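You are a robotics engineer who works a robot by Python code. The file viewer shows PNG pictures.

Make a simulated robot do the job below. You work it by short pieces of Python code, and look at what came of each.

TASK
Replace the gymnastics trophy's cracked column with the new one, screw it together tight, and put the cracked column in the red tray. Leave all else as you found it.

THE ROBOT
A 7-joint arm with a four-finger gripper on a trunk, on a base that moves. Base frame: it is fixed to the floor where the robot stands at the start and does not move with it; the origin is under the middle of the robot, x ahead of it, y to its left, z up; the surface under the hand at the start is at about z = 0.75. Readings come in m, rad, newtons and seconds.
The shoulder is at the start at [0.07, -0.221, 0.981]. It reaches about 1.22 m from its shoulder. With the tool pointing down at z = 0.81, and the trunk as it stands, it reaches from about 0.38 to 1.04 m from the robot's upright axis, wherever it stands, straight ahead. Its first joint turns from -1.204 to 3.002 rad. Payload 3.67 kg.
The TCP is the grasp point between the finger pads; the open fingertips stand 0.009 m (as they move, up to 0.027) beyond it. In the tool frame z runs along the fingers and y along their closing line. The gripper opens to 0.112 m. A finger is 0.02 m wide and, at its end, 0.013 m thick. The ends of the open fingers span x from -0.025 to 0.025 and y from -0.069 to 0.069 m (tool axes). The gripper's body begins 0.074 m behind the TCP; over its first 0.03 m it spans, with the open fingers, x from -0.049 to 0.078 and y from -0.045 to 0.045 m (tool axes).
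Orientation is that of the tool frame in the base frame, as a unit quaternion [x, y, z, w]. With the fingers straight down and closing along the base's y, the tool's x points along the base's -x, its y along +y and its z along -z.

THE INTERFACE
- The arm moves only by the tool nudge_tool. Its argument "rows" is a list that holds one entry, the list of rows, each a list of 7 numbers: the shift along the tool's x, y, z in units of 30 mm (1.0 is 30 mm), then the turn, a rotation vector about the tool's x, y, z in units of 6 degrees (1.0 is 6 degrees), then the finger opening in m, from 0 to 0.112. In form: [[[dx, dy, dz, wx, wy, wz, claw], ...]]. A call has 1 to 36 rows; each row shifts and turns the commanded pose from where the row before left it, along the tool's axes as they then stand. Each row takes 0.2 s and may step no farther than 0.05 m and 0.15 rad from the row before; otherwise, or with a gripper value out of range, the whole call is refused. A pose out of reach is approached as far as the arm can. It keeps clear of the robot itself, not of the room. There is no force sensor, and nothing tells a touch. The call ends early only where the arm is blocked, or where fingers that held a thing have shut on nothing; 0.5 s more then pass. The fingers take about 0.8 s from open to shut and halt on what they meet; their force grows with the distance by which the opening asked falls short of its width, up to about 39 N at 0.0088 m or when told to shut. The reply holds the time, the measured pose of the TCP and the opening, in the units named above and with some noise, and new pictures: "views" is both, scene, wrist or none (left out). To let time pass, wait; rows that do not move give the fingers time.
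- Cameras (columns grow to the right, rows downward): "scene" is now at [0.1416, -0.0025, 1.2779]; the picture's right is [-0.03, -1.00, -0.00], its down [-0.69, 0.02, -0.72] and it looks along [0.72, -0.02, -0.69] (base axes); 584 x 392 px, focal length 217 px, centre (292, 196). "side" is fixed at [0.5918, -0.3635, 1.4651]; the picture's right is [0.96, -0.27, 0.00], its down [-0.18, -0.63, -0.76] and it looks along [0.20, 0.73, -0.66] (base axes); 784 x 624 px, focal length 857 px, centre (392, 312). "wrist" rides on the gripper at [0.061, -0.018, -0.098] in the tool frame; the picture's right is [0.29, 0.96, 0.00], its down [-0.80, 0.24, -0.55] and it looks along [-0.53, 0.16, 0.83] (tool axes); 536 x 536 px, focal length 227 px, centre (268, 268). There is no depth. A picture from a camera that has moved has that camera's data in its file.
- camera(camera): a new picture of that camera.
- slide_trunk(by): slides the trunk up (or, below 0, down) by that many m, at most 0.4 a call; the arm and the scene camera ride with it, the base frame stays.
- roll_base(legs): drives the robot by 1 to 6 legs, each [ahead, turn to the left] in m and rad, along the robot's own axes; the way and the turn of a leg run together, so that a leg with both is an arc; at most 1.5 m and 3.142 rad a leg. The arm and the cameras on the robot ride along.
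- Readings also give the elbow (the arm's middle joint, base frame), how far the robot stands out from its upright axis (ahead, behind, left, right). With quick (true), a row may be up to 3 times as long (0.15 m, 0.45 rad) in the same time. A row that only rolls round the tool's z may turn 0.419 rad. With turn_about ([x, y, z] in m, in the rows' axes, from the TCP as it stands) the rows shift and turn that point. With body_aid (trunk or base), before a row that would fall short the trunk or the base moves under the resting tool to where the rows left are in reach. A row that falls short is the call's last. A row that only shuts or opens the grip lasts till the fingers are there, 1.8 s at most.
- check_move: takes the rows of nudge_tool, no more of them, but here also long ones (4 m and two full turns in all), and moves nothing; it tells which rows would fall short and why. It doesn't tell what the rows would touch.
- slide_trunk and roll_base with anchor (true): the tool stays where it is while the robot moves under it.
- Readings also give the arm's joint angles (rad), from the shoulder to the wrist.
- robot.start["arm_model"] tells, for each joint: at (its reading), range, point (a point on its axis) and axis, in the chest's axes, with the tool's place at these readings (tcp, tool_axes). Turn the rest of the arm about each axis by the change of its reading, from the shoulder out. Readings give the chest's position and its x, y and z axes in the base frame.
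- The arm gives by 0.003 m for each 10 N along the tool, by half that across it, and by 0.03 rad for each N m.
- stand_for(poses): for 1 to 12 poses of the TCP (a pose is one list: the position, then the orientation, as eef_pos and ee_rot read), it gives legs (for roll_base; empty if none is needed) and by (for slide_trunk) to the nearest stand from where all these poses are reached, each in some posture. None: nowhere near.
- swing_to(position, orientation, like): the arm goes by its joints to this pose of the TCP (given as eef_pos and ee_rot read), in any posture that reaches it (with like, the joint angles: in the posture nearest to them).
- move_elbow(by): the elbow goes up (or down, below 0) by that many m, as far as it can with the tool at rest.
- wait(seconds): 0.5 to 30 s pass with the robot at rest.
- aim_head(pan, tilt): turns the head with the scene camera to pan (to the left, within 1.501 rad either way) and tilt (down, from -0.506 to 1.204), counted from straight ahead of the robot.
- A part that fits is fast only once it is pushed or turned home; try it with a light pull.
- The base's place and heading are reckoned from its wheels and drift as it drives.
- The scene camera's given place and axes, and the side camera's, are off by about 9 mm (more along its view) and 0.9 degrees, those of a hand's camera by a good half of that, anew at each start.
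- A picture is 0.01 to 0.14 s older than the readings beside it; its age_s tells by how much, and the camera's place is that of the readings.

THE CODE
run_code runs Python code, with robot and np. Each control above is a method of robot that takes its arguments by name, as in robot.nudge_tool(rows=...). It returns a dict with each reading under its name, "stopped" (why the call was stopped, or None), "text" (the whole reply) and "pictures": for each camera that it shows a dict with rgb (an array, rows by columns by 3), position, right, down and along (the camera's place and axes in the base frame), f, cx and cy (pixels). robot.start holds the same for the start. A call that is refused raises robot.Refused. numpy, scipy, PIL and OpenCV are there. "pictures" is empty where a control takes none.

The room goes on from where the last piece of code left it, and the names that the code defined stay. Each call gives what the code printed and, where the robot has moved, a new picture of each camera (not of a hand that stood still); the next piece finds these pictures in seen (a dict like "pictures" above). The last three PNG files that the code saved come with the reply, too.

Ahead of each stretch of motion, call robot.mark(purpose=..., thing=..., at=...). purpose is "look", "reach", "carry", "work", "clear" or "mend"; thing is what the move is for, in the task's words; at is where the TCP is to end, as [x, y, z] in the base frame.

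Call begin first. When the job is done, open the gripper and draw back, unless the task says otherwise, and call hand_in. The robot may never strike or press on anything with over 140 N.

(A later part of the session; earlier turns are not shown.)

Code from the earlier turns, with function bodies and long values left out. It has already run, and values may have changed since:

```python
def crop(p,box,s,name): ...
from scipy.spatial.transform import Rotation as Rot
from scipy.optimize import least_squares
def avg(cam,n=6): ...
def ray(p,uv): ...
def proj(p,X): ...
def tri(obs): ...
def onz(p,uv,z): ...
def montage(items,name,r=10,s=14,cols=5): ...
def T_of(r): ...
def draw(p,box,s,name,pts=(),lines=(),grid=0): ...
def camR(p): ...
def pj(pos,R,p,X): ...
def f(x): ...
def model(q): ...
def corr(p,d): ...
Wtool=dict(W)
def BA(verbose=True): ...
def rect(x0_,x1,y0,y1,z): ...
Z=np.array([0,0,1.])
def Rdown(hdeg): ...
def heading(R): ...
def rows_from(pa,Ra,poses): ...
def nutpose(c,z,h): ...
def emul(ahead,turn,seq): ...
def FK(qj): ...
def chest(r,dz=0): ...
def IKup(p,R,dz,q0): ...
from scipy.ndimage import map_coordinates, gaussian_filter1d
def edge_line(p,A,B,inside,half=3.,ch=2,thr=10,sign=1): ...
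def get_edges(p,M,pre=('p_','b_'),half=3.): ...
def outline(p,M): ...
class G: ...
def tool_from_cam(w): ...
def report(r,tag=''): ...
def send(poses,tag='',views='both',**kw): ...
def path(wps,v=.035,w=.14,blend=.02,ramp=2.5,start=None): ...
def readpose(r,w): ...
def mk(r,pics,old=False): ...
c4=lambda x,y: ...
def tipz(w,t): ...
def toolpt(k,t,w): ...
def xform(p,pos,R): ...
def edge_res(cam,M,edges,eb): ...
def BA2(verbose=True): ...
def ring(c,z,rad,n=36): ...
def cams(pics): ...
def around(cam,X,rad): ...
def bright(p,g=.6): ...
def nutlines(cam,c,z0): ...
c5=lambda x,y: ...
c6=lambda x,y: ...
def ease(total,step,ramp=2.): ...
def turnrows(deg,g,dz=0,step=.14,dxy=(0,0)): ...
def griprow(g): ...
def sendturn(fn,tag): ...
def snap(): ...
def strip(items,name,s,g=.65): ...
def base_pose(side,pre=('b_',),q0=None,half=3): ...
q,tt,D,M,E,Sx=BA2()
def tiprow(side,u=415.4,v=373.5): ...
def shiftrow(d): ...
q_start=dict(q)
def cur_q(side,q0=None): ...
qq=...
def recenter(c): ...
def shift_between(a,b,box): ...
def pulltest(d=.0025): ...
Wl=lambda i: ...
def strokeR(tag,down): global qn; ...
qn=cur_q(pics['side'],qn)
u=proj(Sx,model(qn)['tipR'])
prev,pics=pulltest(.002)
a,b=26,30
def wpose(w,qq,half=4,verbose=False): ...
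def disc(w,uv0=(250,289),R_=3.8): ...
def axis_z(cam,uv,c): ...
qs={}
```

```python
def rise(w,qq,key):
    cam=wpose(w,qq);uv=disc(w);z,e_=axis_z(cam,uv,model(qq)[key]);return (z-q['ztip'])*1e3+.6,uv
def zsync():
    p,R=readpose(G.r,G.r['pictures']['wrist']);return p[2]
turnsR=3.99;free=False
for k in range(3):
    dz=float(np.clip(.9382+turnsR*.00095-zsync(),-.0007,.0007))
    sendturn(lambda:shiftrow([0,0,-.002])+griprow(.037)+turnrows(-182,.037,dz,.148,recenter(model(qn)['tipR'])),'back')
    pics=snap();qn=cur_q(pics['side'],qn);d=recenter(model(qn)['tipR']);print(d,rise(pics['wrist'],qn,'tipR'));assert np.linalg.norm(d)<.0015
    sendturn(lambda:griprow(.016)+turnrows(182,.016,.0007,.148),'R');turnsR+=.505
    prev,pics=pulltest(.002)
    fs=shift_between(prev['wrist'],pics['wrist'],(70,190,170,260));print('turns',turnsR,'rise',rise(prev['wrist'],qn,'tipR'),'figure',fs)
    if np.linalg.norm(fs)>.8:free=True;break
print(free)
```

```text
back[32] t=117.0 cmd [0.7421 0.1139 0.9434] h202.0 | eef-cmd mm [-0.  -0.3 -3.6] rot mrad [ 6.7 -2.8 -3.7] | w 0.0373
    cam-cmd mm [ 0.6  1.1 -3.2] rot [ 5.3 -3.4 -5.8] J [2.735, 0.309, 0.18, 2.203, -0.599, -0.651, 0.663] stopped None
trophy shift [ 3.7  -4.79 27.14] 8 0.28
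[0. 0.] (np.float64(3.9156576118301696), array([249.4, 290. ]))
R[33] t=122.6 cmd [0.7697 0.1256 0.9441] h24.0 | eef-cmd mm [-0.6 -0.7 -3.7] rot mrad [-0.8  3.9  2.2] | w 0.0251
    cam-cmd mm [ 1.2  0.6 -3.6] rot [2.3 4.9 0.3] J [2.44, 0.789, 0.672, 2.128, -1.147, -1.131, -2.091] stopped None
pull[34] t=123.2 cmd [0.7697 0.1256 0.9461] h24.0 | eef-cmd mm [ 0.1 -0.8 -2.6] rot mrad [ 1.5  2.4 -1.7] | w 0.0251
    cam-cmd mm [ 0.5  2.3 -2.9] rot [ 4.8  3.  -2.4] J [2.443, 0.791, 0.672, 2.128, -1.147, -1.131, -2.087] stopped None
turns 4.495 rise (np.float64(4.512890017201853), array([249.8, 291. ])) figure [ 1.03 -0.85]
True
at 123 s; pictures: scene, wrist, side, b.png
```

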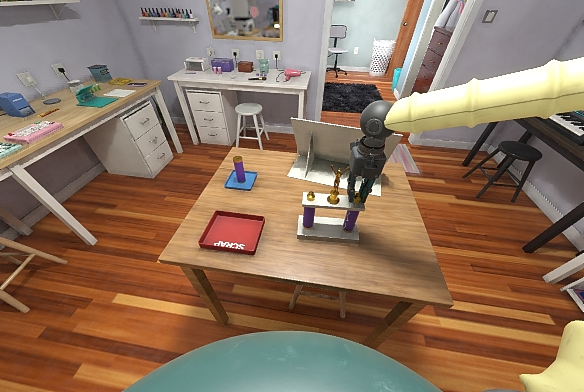

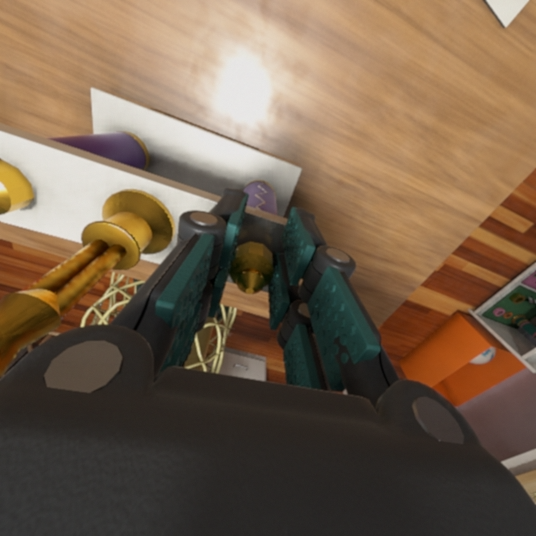

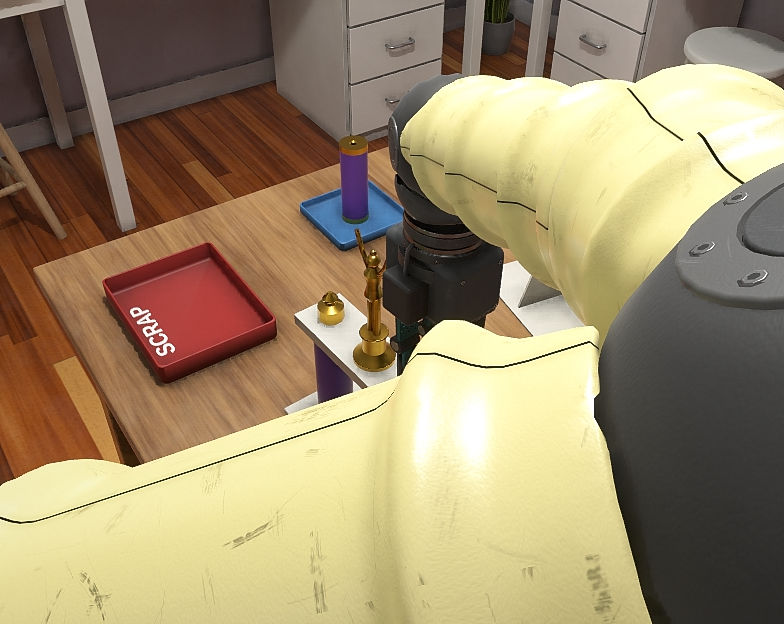

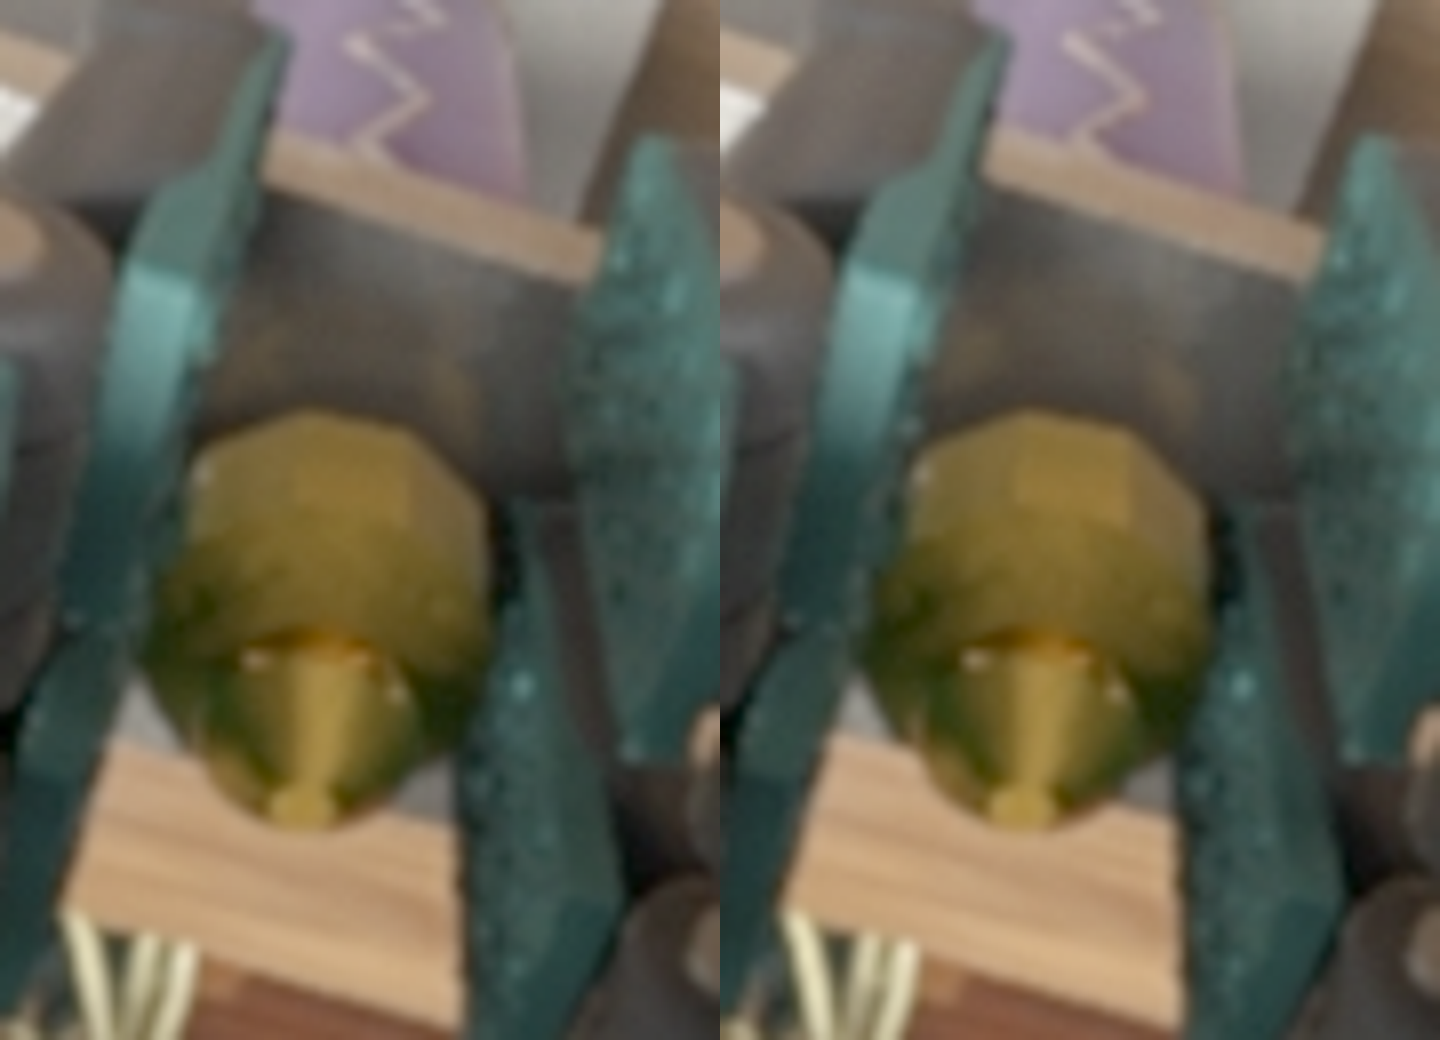

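```python
def resync(n=1,rot=False):
    ds=[];rs=[]
    for l in G.log[-n:]:
        p,R=readpose(l['r'],l['r']['pictures']['wrist']);ds.append(p-l['p']);rs.append((R*l['R'].inv()).as_rotvec())
    G.p=G.p+np.mean(ds,0)
    if rot:G.R=Rot.from_rotvec(np.mean(rs,0))*G.R
    print('resync',np.mean(ds,0)*1e3,np.mean(rs,0)*1e3)
resync();G.R=Rot.from_rotvec([.0045,0,0])*G.R;BIAS=np.zeros(3)
def TP(a,l,z,qq=None):
    qq=qq or qn;A=np.array([np.cos(qq['yaw']),np.sin(qq['yaw']),0]);return np.array([qq['cx'],qq['cy'],z])+a*A+l*np.cross(Z,A)
parkR=TP(0,-.185,0)
robot.mark(purpose="carry",thing="nut above the cracked column",at=[float(v) for v in nutpose(parkR,.779,320)[0]])
g=G.g
up=path([(G.p+Z*.016,G.R,g)],v=.006,ramp=1.5)
send(up,'lift');pics=snap();print(shift_between(G.log[-2]['pics']['side'],pics['side'],(300,225,378,330)))
draw(bright(pics['wrist']),(190,170,330,330),6,'a.png')
```

```text
resync [ 0.2776  0.7787 -2.7404] [ 3.187   2.6882 -2.0606]
lift[35] t=125.3 cmd [0.77   0.1264 0.9593] h24.0 | eef-cmd mm [-1.5 -0.7 -0.4] rot mrad [-0.2 -1.1 -4.1] | w 0.0251
    cam-cmd mm [-0.2  2.1  0.8] rot [ 0.9  0.3 -3.2] J [2.457, 0.796, 0.691, 2.122, -1.131, -1.157, -2.091] stopped None
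[0. 0.]
at 125 s; pictures: scene, wrist, side, a.png
```

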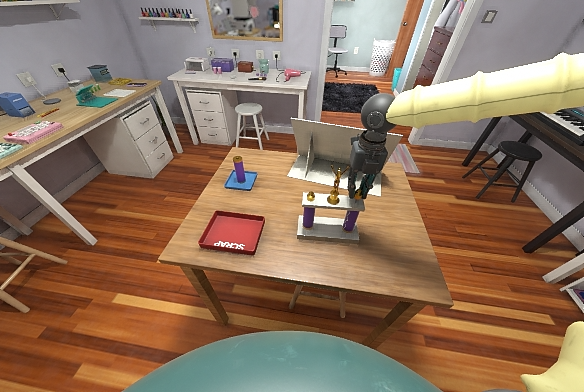

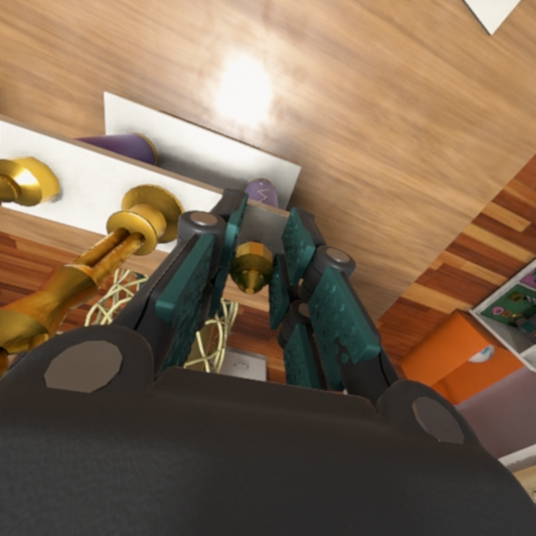

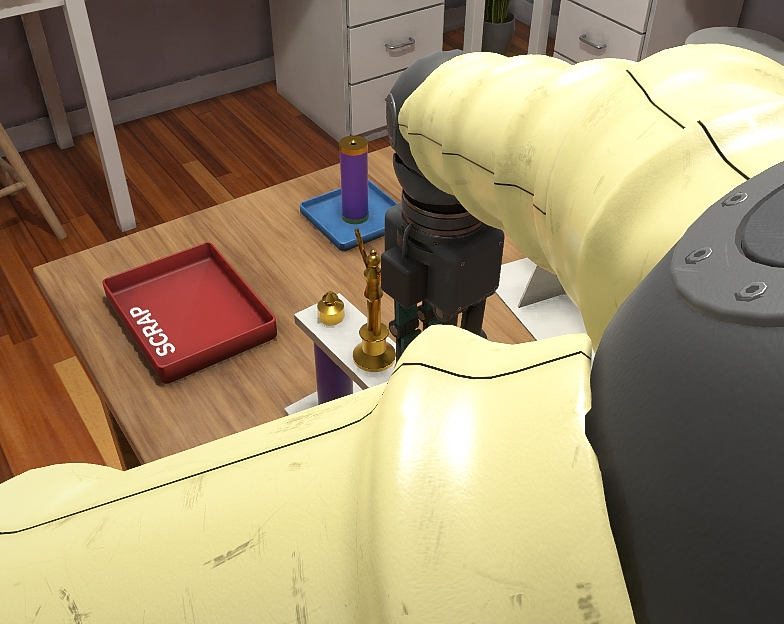

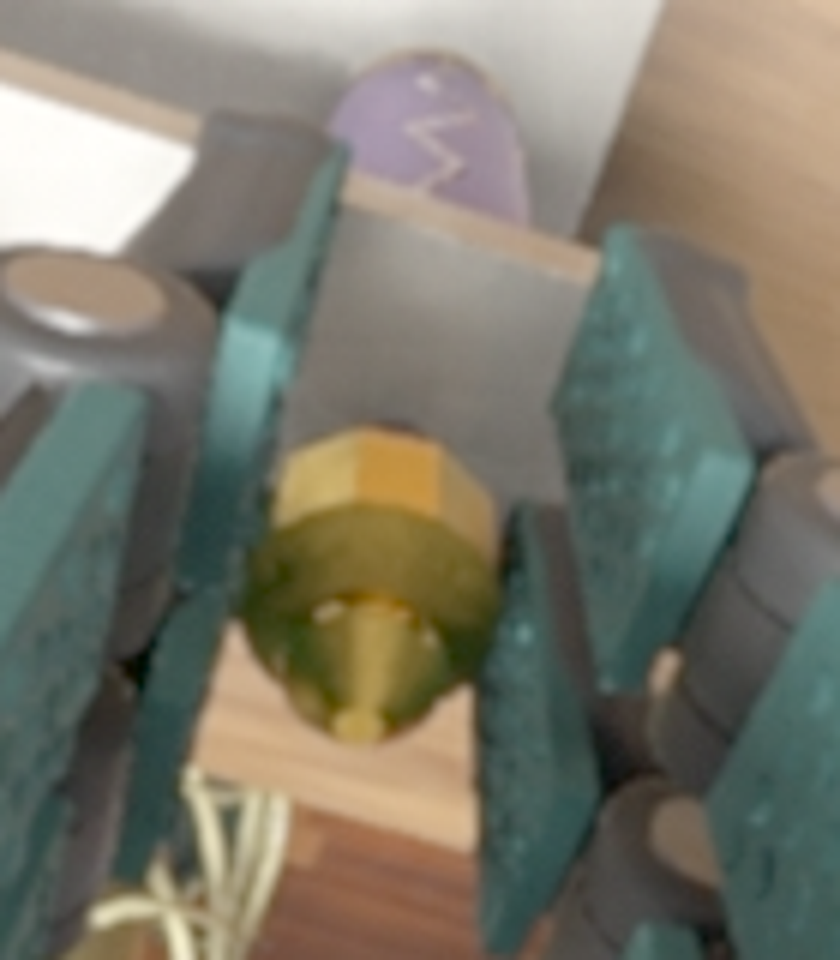

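```python
pA,RA=nutpose(TP(0,-.075,0),.966,378);pB,RB=nutpose(parkR,.955,330);pC,RC=nutpose(parkR,.797,290);pD,_=nutpose(parkR,.7795,290)
ps=path([(pA,RA,g),(pB,RB,g),(pC,RC,g)],v=.03,blend=.04);ps+=path([(pD,RC,g)],v=.005,ramp=1.,start=ps[-1])
print(robot.check_move(rows=[rows_from(G.p,G.R,ps)])['text'])
send(ps,'parkR');pics=snap()
draw(bright(pics['wrist']),(190,170,330,330),6,'a.png')
print(disc(pics['wrist']))
```

```text
every row is in reach
parkR[36] t=129.5 cmd [ 0.8042 -0.0017  0.7795] h290.0 | eef-cmd mm [-0.9 -0.2 -0.7] rot mrad [-0.  -0.   1.9] | w 0.0251
    cam-cmd mm [-1.1  1.5  0.3] rot [-2.2 -3.2  1.4] J [2.428, 0.853, 0.264, 2.164, -1.379, -0.826, -0.546] stopped None
[249.8 290.8]
at 130 s; pictures: scene, wrist, side, a.png
```

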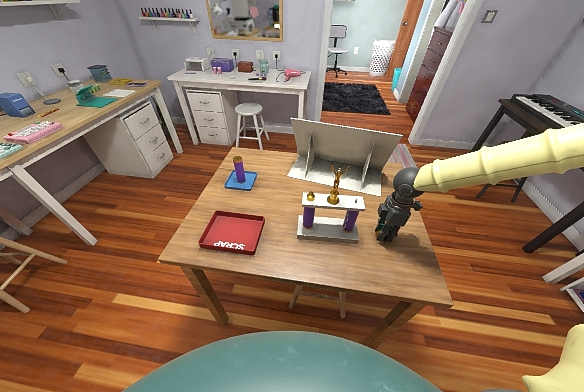

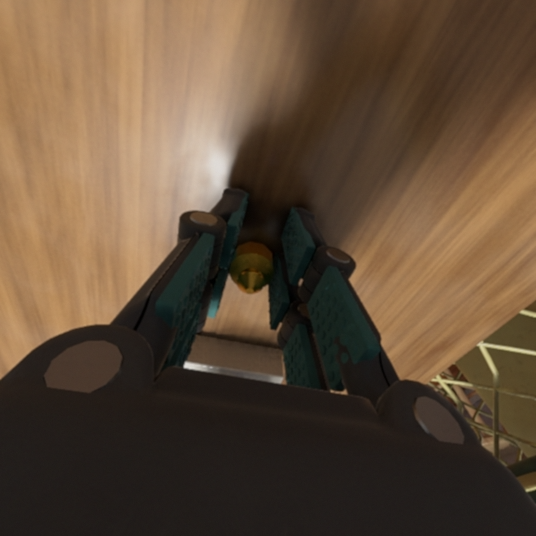

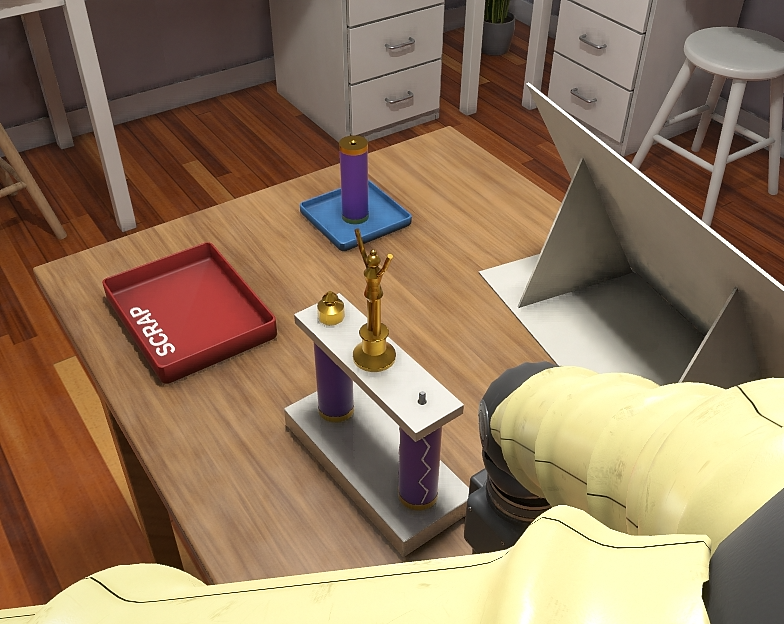

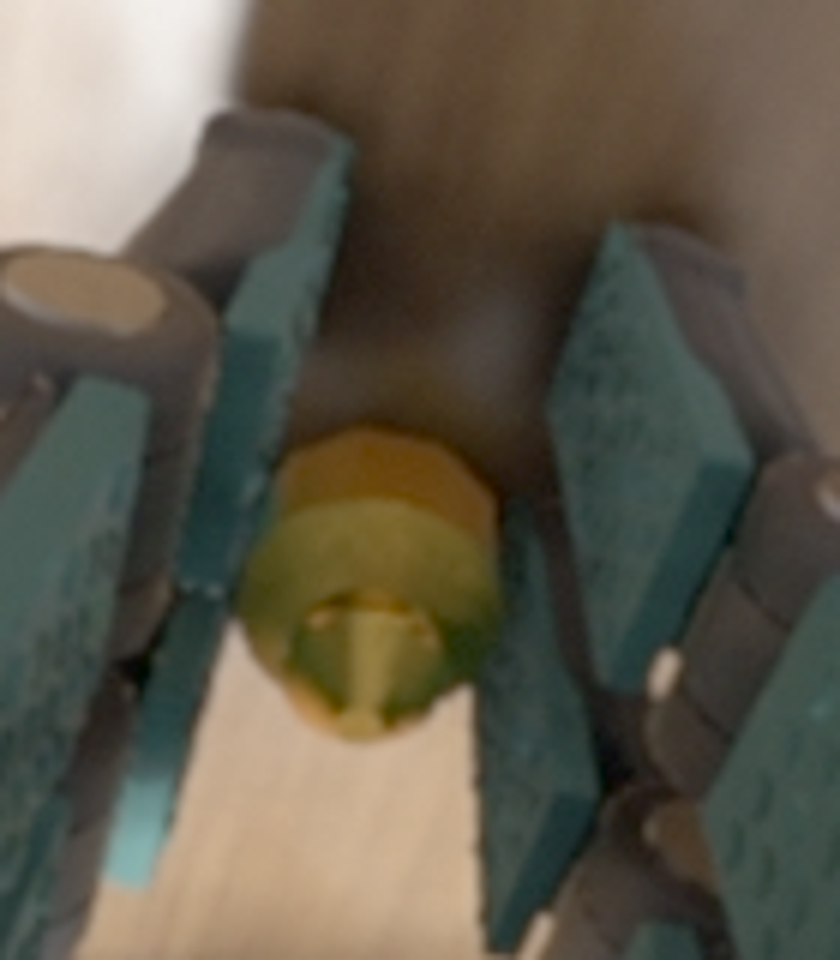

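```python
prev=pics
draw(pics['side'],(402,380,442,420),24,'a.png')
send([(G.p-Z*.0015,G.R,g)],'down');p1_=G.r['pictures']
robot.mark(purpose="clear",thing="nut above the cracked column",at=[float(v) for v in G.p+Z*.1])
send([(G.p,G.R,.04)],'open');pics=snap()
print('table',shift_between(prev['wrist'],p1_['wrist'],(20,20,200,180)),shift_between(p1_['wrist'],pics['wrist'],(20,20,200,180)),disc(pics['wrist']))
strip([(p1_['wrist'],(212,190,302,320)),(pics['wrist'],(212,190,302,320))],'b.png',8)
PARK={'R':(G.p.copy(),G.R,pics['wrist'],readpose(G.r,pics['wrist']))}
```

```text
down[37] t=130.2 cmd [ 0.8042 -0.0017  0.778 ] h290.0 | eef-cmd mm [ 0.1 -0.5 -0.2] rot mrad [ 1.6 -1.1  1.9] | w 0.0251
    cam-cmd mm [ 0.2  1.8 -0.4] rot [ 0.6 -2.3  1.7] J [2.424, 0.853, 0.264, 2.162, -1.381, -0.824, -0.546] stopped None
open[38] t=130.7 cmd [ 0.8042 -0.0017  0.778 ] h290.0 | eef-cmd mm [-0.9  0.7 -0.6] rot mrad [-0.  -0.   1.9] | w 0.0400
    cam-cmd mm [ 0.   2.3 -0.7] rot [ 0.9 -2.   1.7] J [2.424, 0.852, 0.264, 2.162, -1.381, -0.822, -0.545] stopped None
table [-0.97  1.41] [-0.46 -0.83] [245.  287.8]
at 131 s; pictures: scene, wrist, side, a.png, b.png
```

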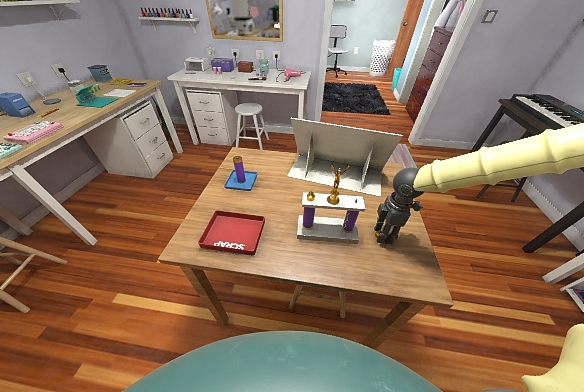

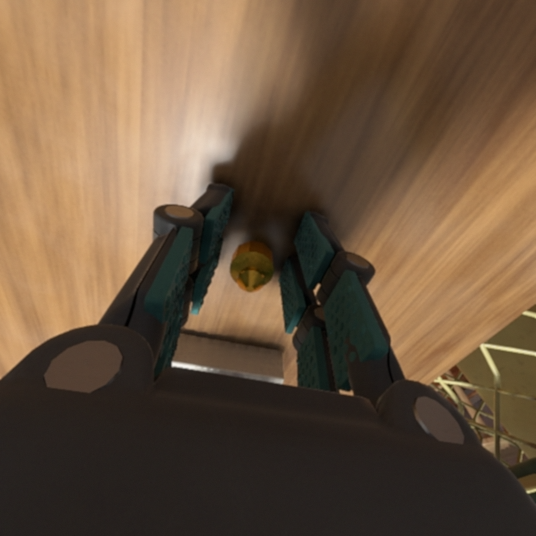

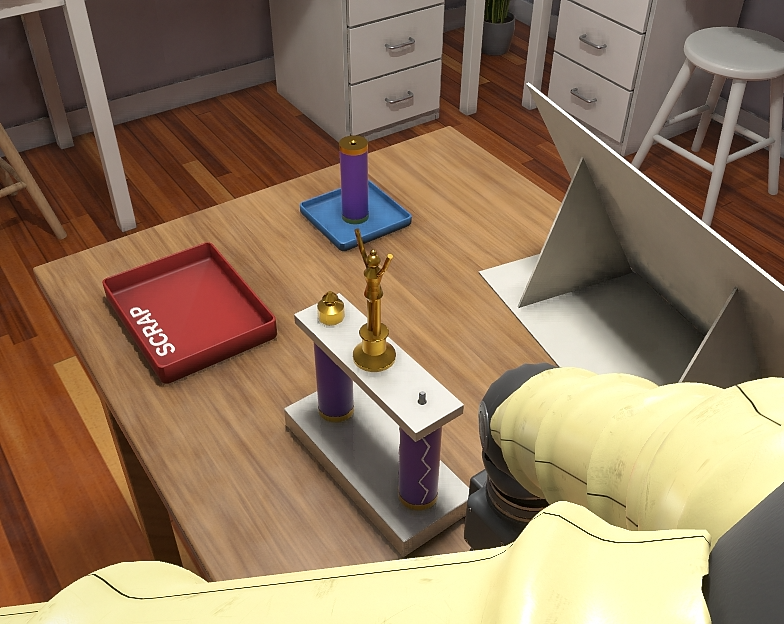

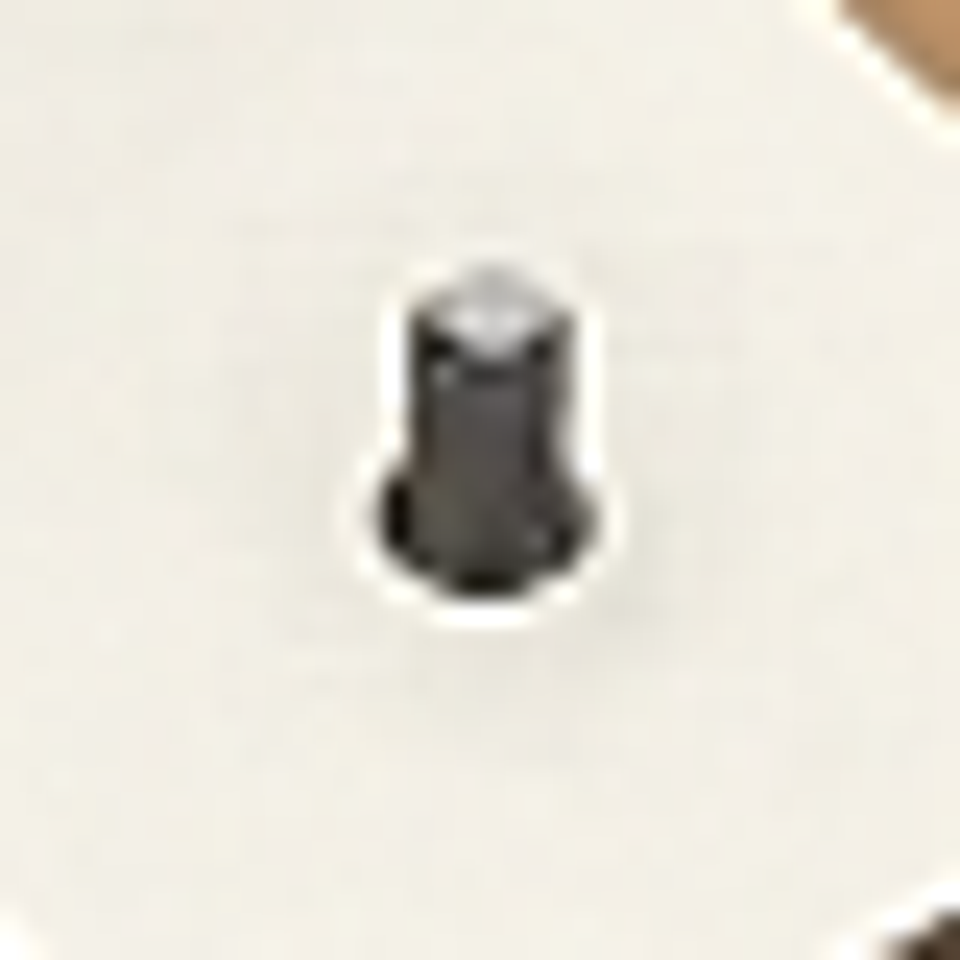

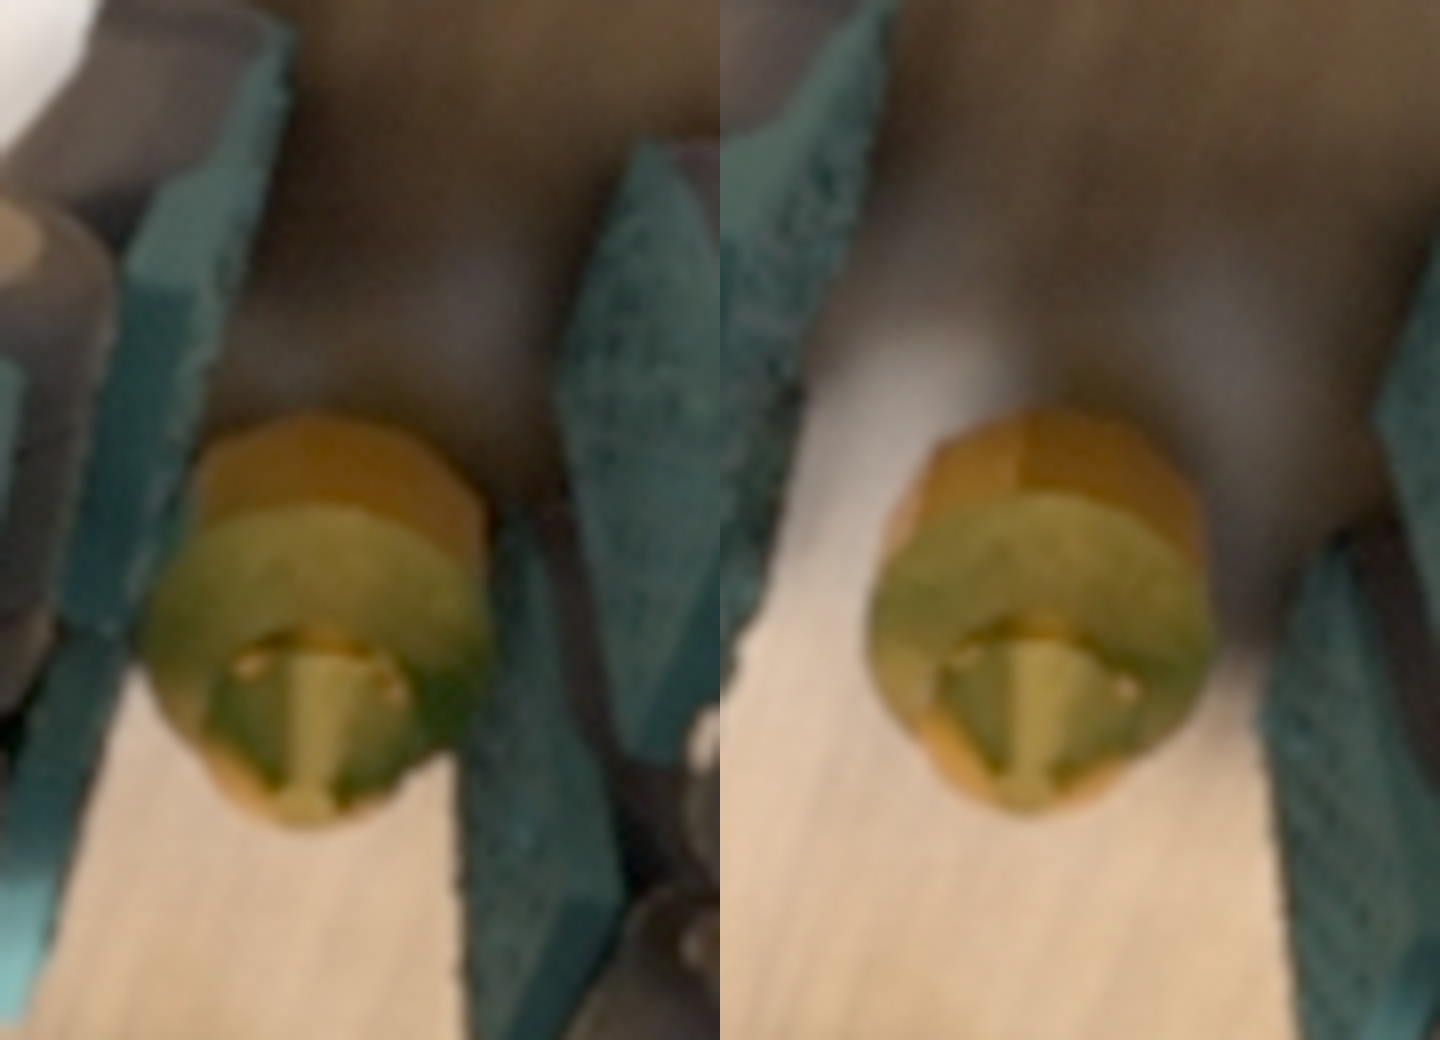

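```python
qn=cur_q(pics['side'],qn)
def trophy_pts(qq,top=True):
    P=[]
    f=lambda a,l,z,r:P.append(np.r_[TP(a,l,z,qq),r]);zp=qq['zp']
    if top:
        for s_ in(-1,1):
            for t in np.linspace(0,1,8):f(0,s_*(.007+.016*t),zp+.102+.0295*t,.0027)
        for z in np.linspace(.03,.12,16):f(0,0,zp+z,.0085)
        f(0,0,zp+.02,.014);f(0,0,zp-.005,.021)
        for a in(-.027,.027):
            for l in np.linspace(-.095,.095,20):f(a,l,zp,0);f(a,l,zp-.012,0)
    if zp>.85:
        for l in(-.07,.07):
            for z in np.linspace(.78,.88,12):f(0,l,z,.018)
        for a in(-.044,.044):
            for l in np.linspace(-.105,.105,20):f(a,l,qq['zb'],0)
    return np.array(P)
def clearance(p,R,w,P):
    X=R.inv().apply(P[:,:3]-p);o=w/2
    B={'body':([0,0,-.106],[.028,.04,.03],.007),'box':([-.038,0,-.105],[.011,.017,.018],.002),'cam':([.068,-.02,-.106],[.02,.019,.021],.004),'arm':([.04,-.012,-.125],[.02,.012,.012],.003),
       'neck':([0,0,-.15],[.033,.033,.02],.0),'wrist':([0,0,-.22],[.058,.058,.06],.04),
       'f+':([0,o+.009,-.024],[.026,.009,.051],.001),'f-':([0,-o-.009,-.024],[.026,.009,.051],.001)}
    best=(9,'')
    for k,(c,h,rr) in B.items():
        d=np.abs(X-c)-(np.array(h)-rr);d=np.linalg.norm(np.maximum(d,0),axis=1)+np.minimum(d.max(1),0)-rr-P[:,3]
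        if d.min()<best[0]:best=(d.min(),k)
    return best
def clear_path(ps,P): print('clearance',[(round(c*1e3),k) for c,k in(clearance(p,R,max(g,.026),P) for p,R,g in ps)])
def NP(a,l,z,h,g): p,R=nutpose(TP(a,l,0),z,h);return p,R,g
g=.04
ps=path([(G.p+Z*.05,G.R,g),NP(-.05,-.175,.93,262,g),NP(-.105,-.07,.98,218,g),NP(-.10,.04,.985,168,g),NP(-.03,.10,.985,112,g),NP(0,.075,.975,66,g)],v=.036,w=.148,blend=.05)
ps+=path([NP(0,.07,.955,45,g)],v=.01,ramp=1,start=ps[-1])
clear_path(ps,trophy_pts(qn));print(len(ps))
sub=ps[2::2]+[ps[-1]]+[NP(0,.07,.9385,h,g) for h in(45,40,35,30,25,20)]
print(len(sub),robot.check_move(rows=[rows_from(G.p,G.R,sub)])['text'])
clear_path([NP(0,.07,.9385,h,g) for h in range(20,210,10)],trophy_pts(qn)[:16])
```

```text
trophy shift [ 3.73 -4.71 27.78] 8 0.21
clearance [(57, 'box'), (57, 'box'), (57, 'box'), (69, 'box'), (68, 'f+'), (64, 'f+'), (57, 'f+'), (54, 'f-'), (50, 'f-'), (56, 'f-'), (64, 'f-'), (73, 'f-'), (73, 'box'), (70, 'box'), (68, 'box'), (68, 'box'), (65, 'f+'), (60, 'f+'), (54, 'f+'), (50, 'f+'), (49, 'f+'), (49, 'box'), (49, 'box'), (50, 'box'), (48, 'box'), (43, 'box'), (38, 'box'), (32, 'f+'), (26, 'f+'), (23, 'f+'), (23, 'f+'), (20, 'f+'), (14, 'f+'), (9, 'body'), (6, 'body')]
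35
24 would fall short: row 22, 23, 24 (row 22: the arm would meet the robot's body; short by 0.002 m and 0.087 rad; another posture of the arm reaches the last pose; with body_aid the robot looks for a place from which the rows are in reach)
clearance [(4, 'body'), (4, 'body'), (5, 'body'), (9, 'body'), (14, 'body'), (12, 'box'), (8, 'box'), (7, 'box'), (9, 'box'), (10, 'box'), (10, 'box'), (8, 'box'), (7, 'box'), (10, 'box'), (15, 'box'), (10, 'body'), (6, 'body'), (4, 'body'), (4, 'body')]
at 131 s; pictures: scene, wrist, side
```

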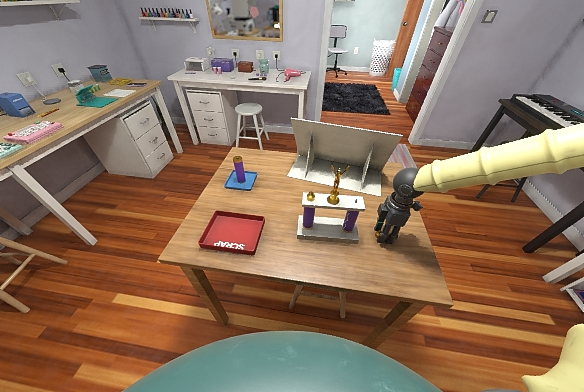

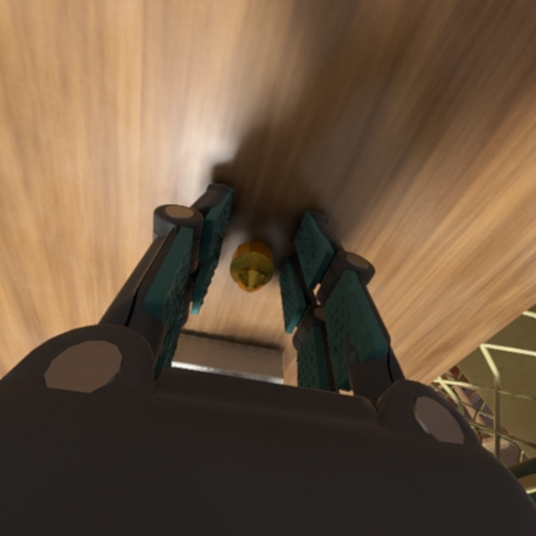

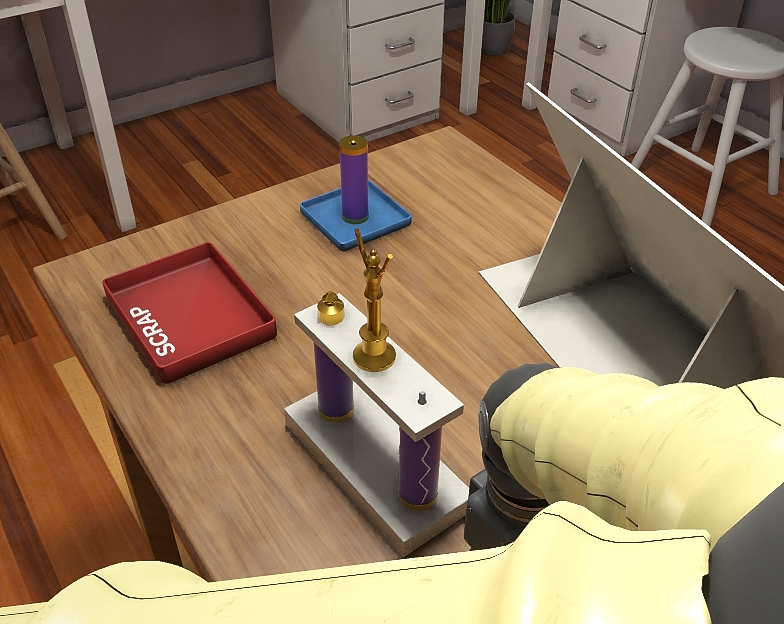

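```python
robot.mark(purpose="reach",thing="second nut",at=[float(v) for v in NP(0,.07,.9385,42,g)[0]])
send(ps,'preL');pics=snap()
def look_nut(pics,key,name='a.png',z0=None):
    Sv,Wv,Hv=cams(pics);Mq=model(qn);cam=wpose(pics['wrist'],qn,verbose=True)
    Rt=camR(cam)*camR(corr(Wtool,D['W'])).inv();pt=cam['position']-Rt.apply(corr(Wtool,D['W'])['position'])
    print('visual-cmd',(pt-G.p)*1e3,(Rt*G.R.inv()).as_rotvec()*1e3,'seat in tool',Rt.inv().apply(np.r_[Mq[key][:2],qn['zp']]-pt))
    draw(bright(cam),(170,150,350,330),6,name,lines=outline(cam,Mq)+nutlines(cam,Mq[key],z0 or qn['zp']))
    return pt,Rt
pt,Rt=look_nut(pics,'tipL')
```

```text
preL[39] t=138.2 cmd [0.7156 0.2601 0.955 ] h45.0 | eef-cmd mm [ 0.   0.2 -0.4] rot mrad [-0.8  1.8 -4. ] | w 0.0400
    cam-cmd mm [-0.3  0.8 -0.6] rot [ 2.2  3.  -6.7] J [2.735, -0.257, 0.112, 2.042, 0.304, -0.682, 2.829] stopped None
5 [-0.2  0.4  0.8 -0.1  0.6 -0.8 -1.1 -0.   2.5 -0.9  0.5 -0.  -0.1 -0.6 -0.3 -0.9]
visual-cmd [ 1.0536  0.0944 -0.3583] [ 1.8078  4.7748 -5.6066] seat in tool [-0.0157 -0.0004  0.0459]
at 138 s; pictures: scene, wrist, side, a.png
```

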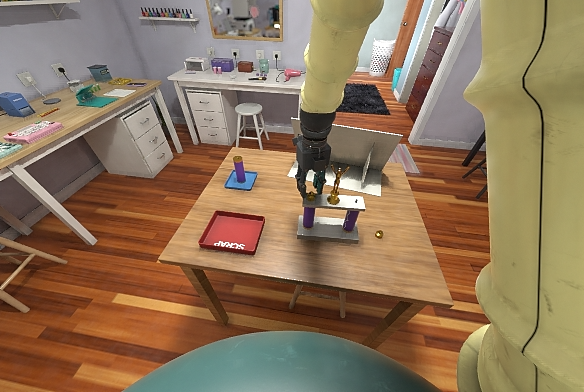

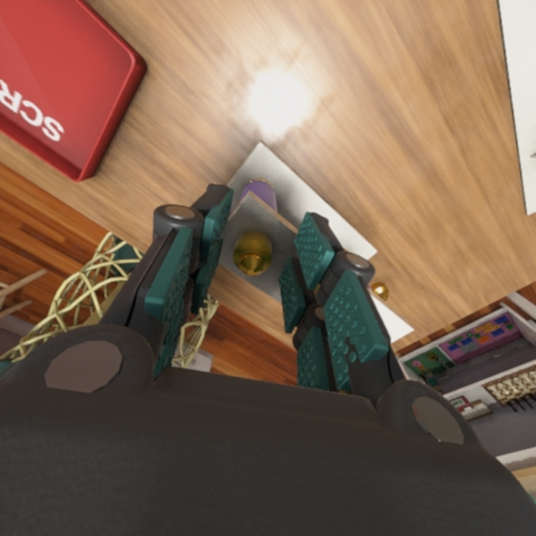

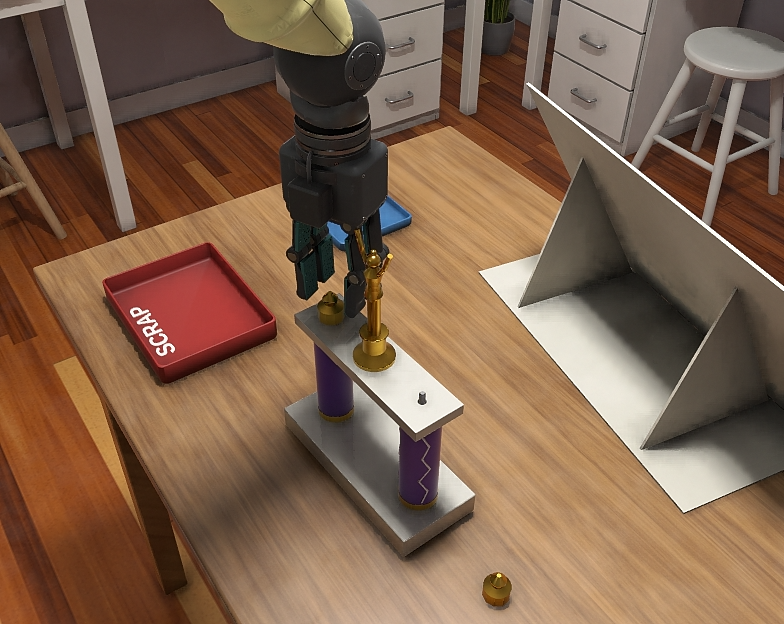

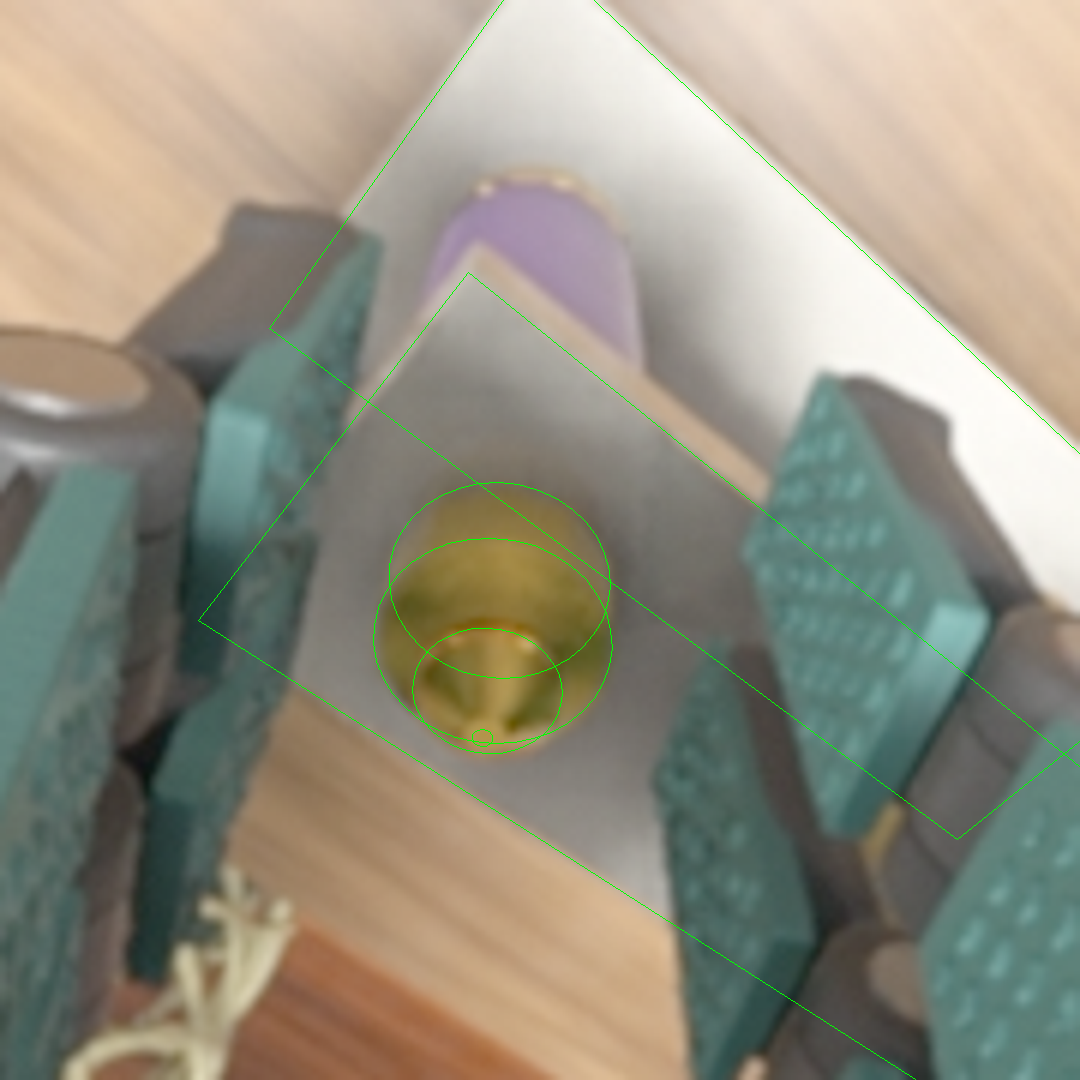

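```python
G.p=G.p+np.array([.0005,.0003,-.0004])
send(path([NP(0,.07,.9382,42,.037)],v=.007,ramp=1.5),'atL')
robot.mark(purpose="work",thing="second nut",at=[float(v) for v in NP(0,.07,.9425,204,g)[0]])
sendturn(lambda:griprow(.016)+turnrows(162,.016,.00045,.148),'L1');turnsL=.45
pics=snap();qn=cur_q(pics['side'],qn);pt,Rt=look_nut(pics,'tipL');print(rise(pics['wrist'],qn,'tipL'))
strip([(Wl(40),(222,230,282,300)),(pics['wrist'],(222,230,282,300))],'b.png',12)
draw(bright(pics['scene']),(280,135,380,235),9,'c.png')
```

```text
atL[40] t=139.2 cmd [0.7161 0.2595 0.9382] h42.0 | eef-cmd mm [-0.9  0.5 -0.6] rot mrad [ 3.3 -3.   1.6] | w 0.0373
    cam-cmd mm [-2.1  1.1  0.1] rot [ 5.7 -2.9  0.4] J [2.712, -0.251, 0.117, 2.054, 0.3, -0.642, 2.88] stopped None
L1[41] t=144.6 cmd [0.6913 0.2434 0.9387] h204.0 | eef-cmd mm [-0.9 -0.6 -0.4] rot mrad [-3.5 -2.8  2.2] | w 0.0258
    cam-cmd mm [ 0.3 -0.3 -0.4] rot [-3.1 -3.2  0.9] J [2.562, 0.305, 0.532, 2.122, -0.785, -0.782, 1.028] stopped None
trophy shift [ 3.94 -4.39 27.65] 7 0.31
5 [-0.2  0.1 -0.7  0.3  3.7 -1.1 -0.3  0.7 -0.2  3.6  0.4  0.  -0.1 -0.4  0.5 -0. ]
visual-cmd [-0.5278  0.6878 -0.0254] [-2.0017 -3.1378  1.572 ] seat in tool [-0.0155 -0.0005  0.0299]
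(np.float64(0.5712275188288313), array([250.8, 289.8]))
at 145 s; pictures: scene, wrist, side, a.png, b.png, c.png
```

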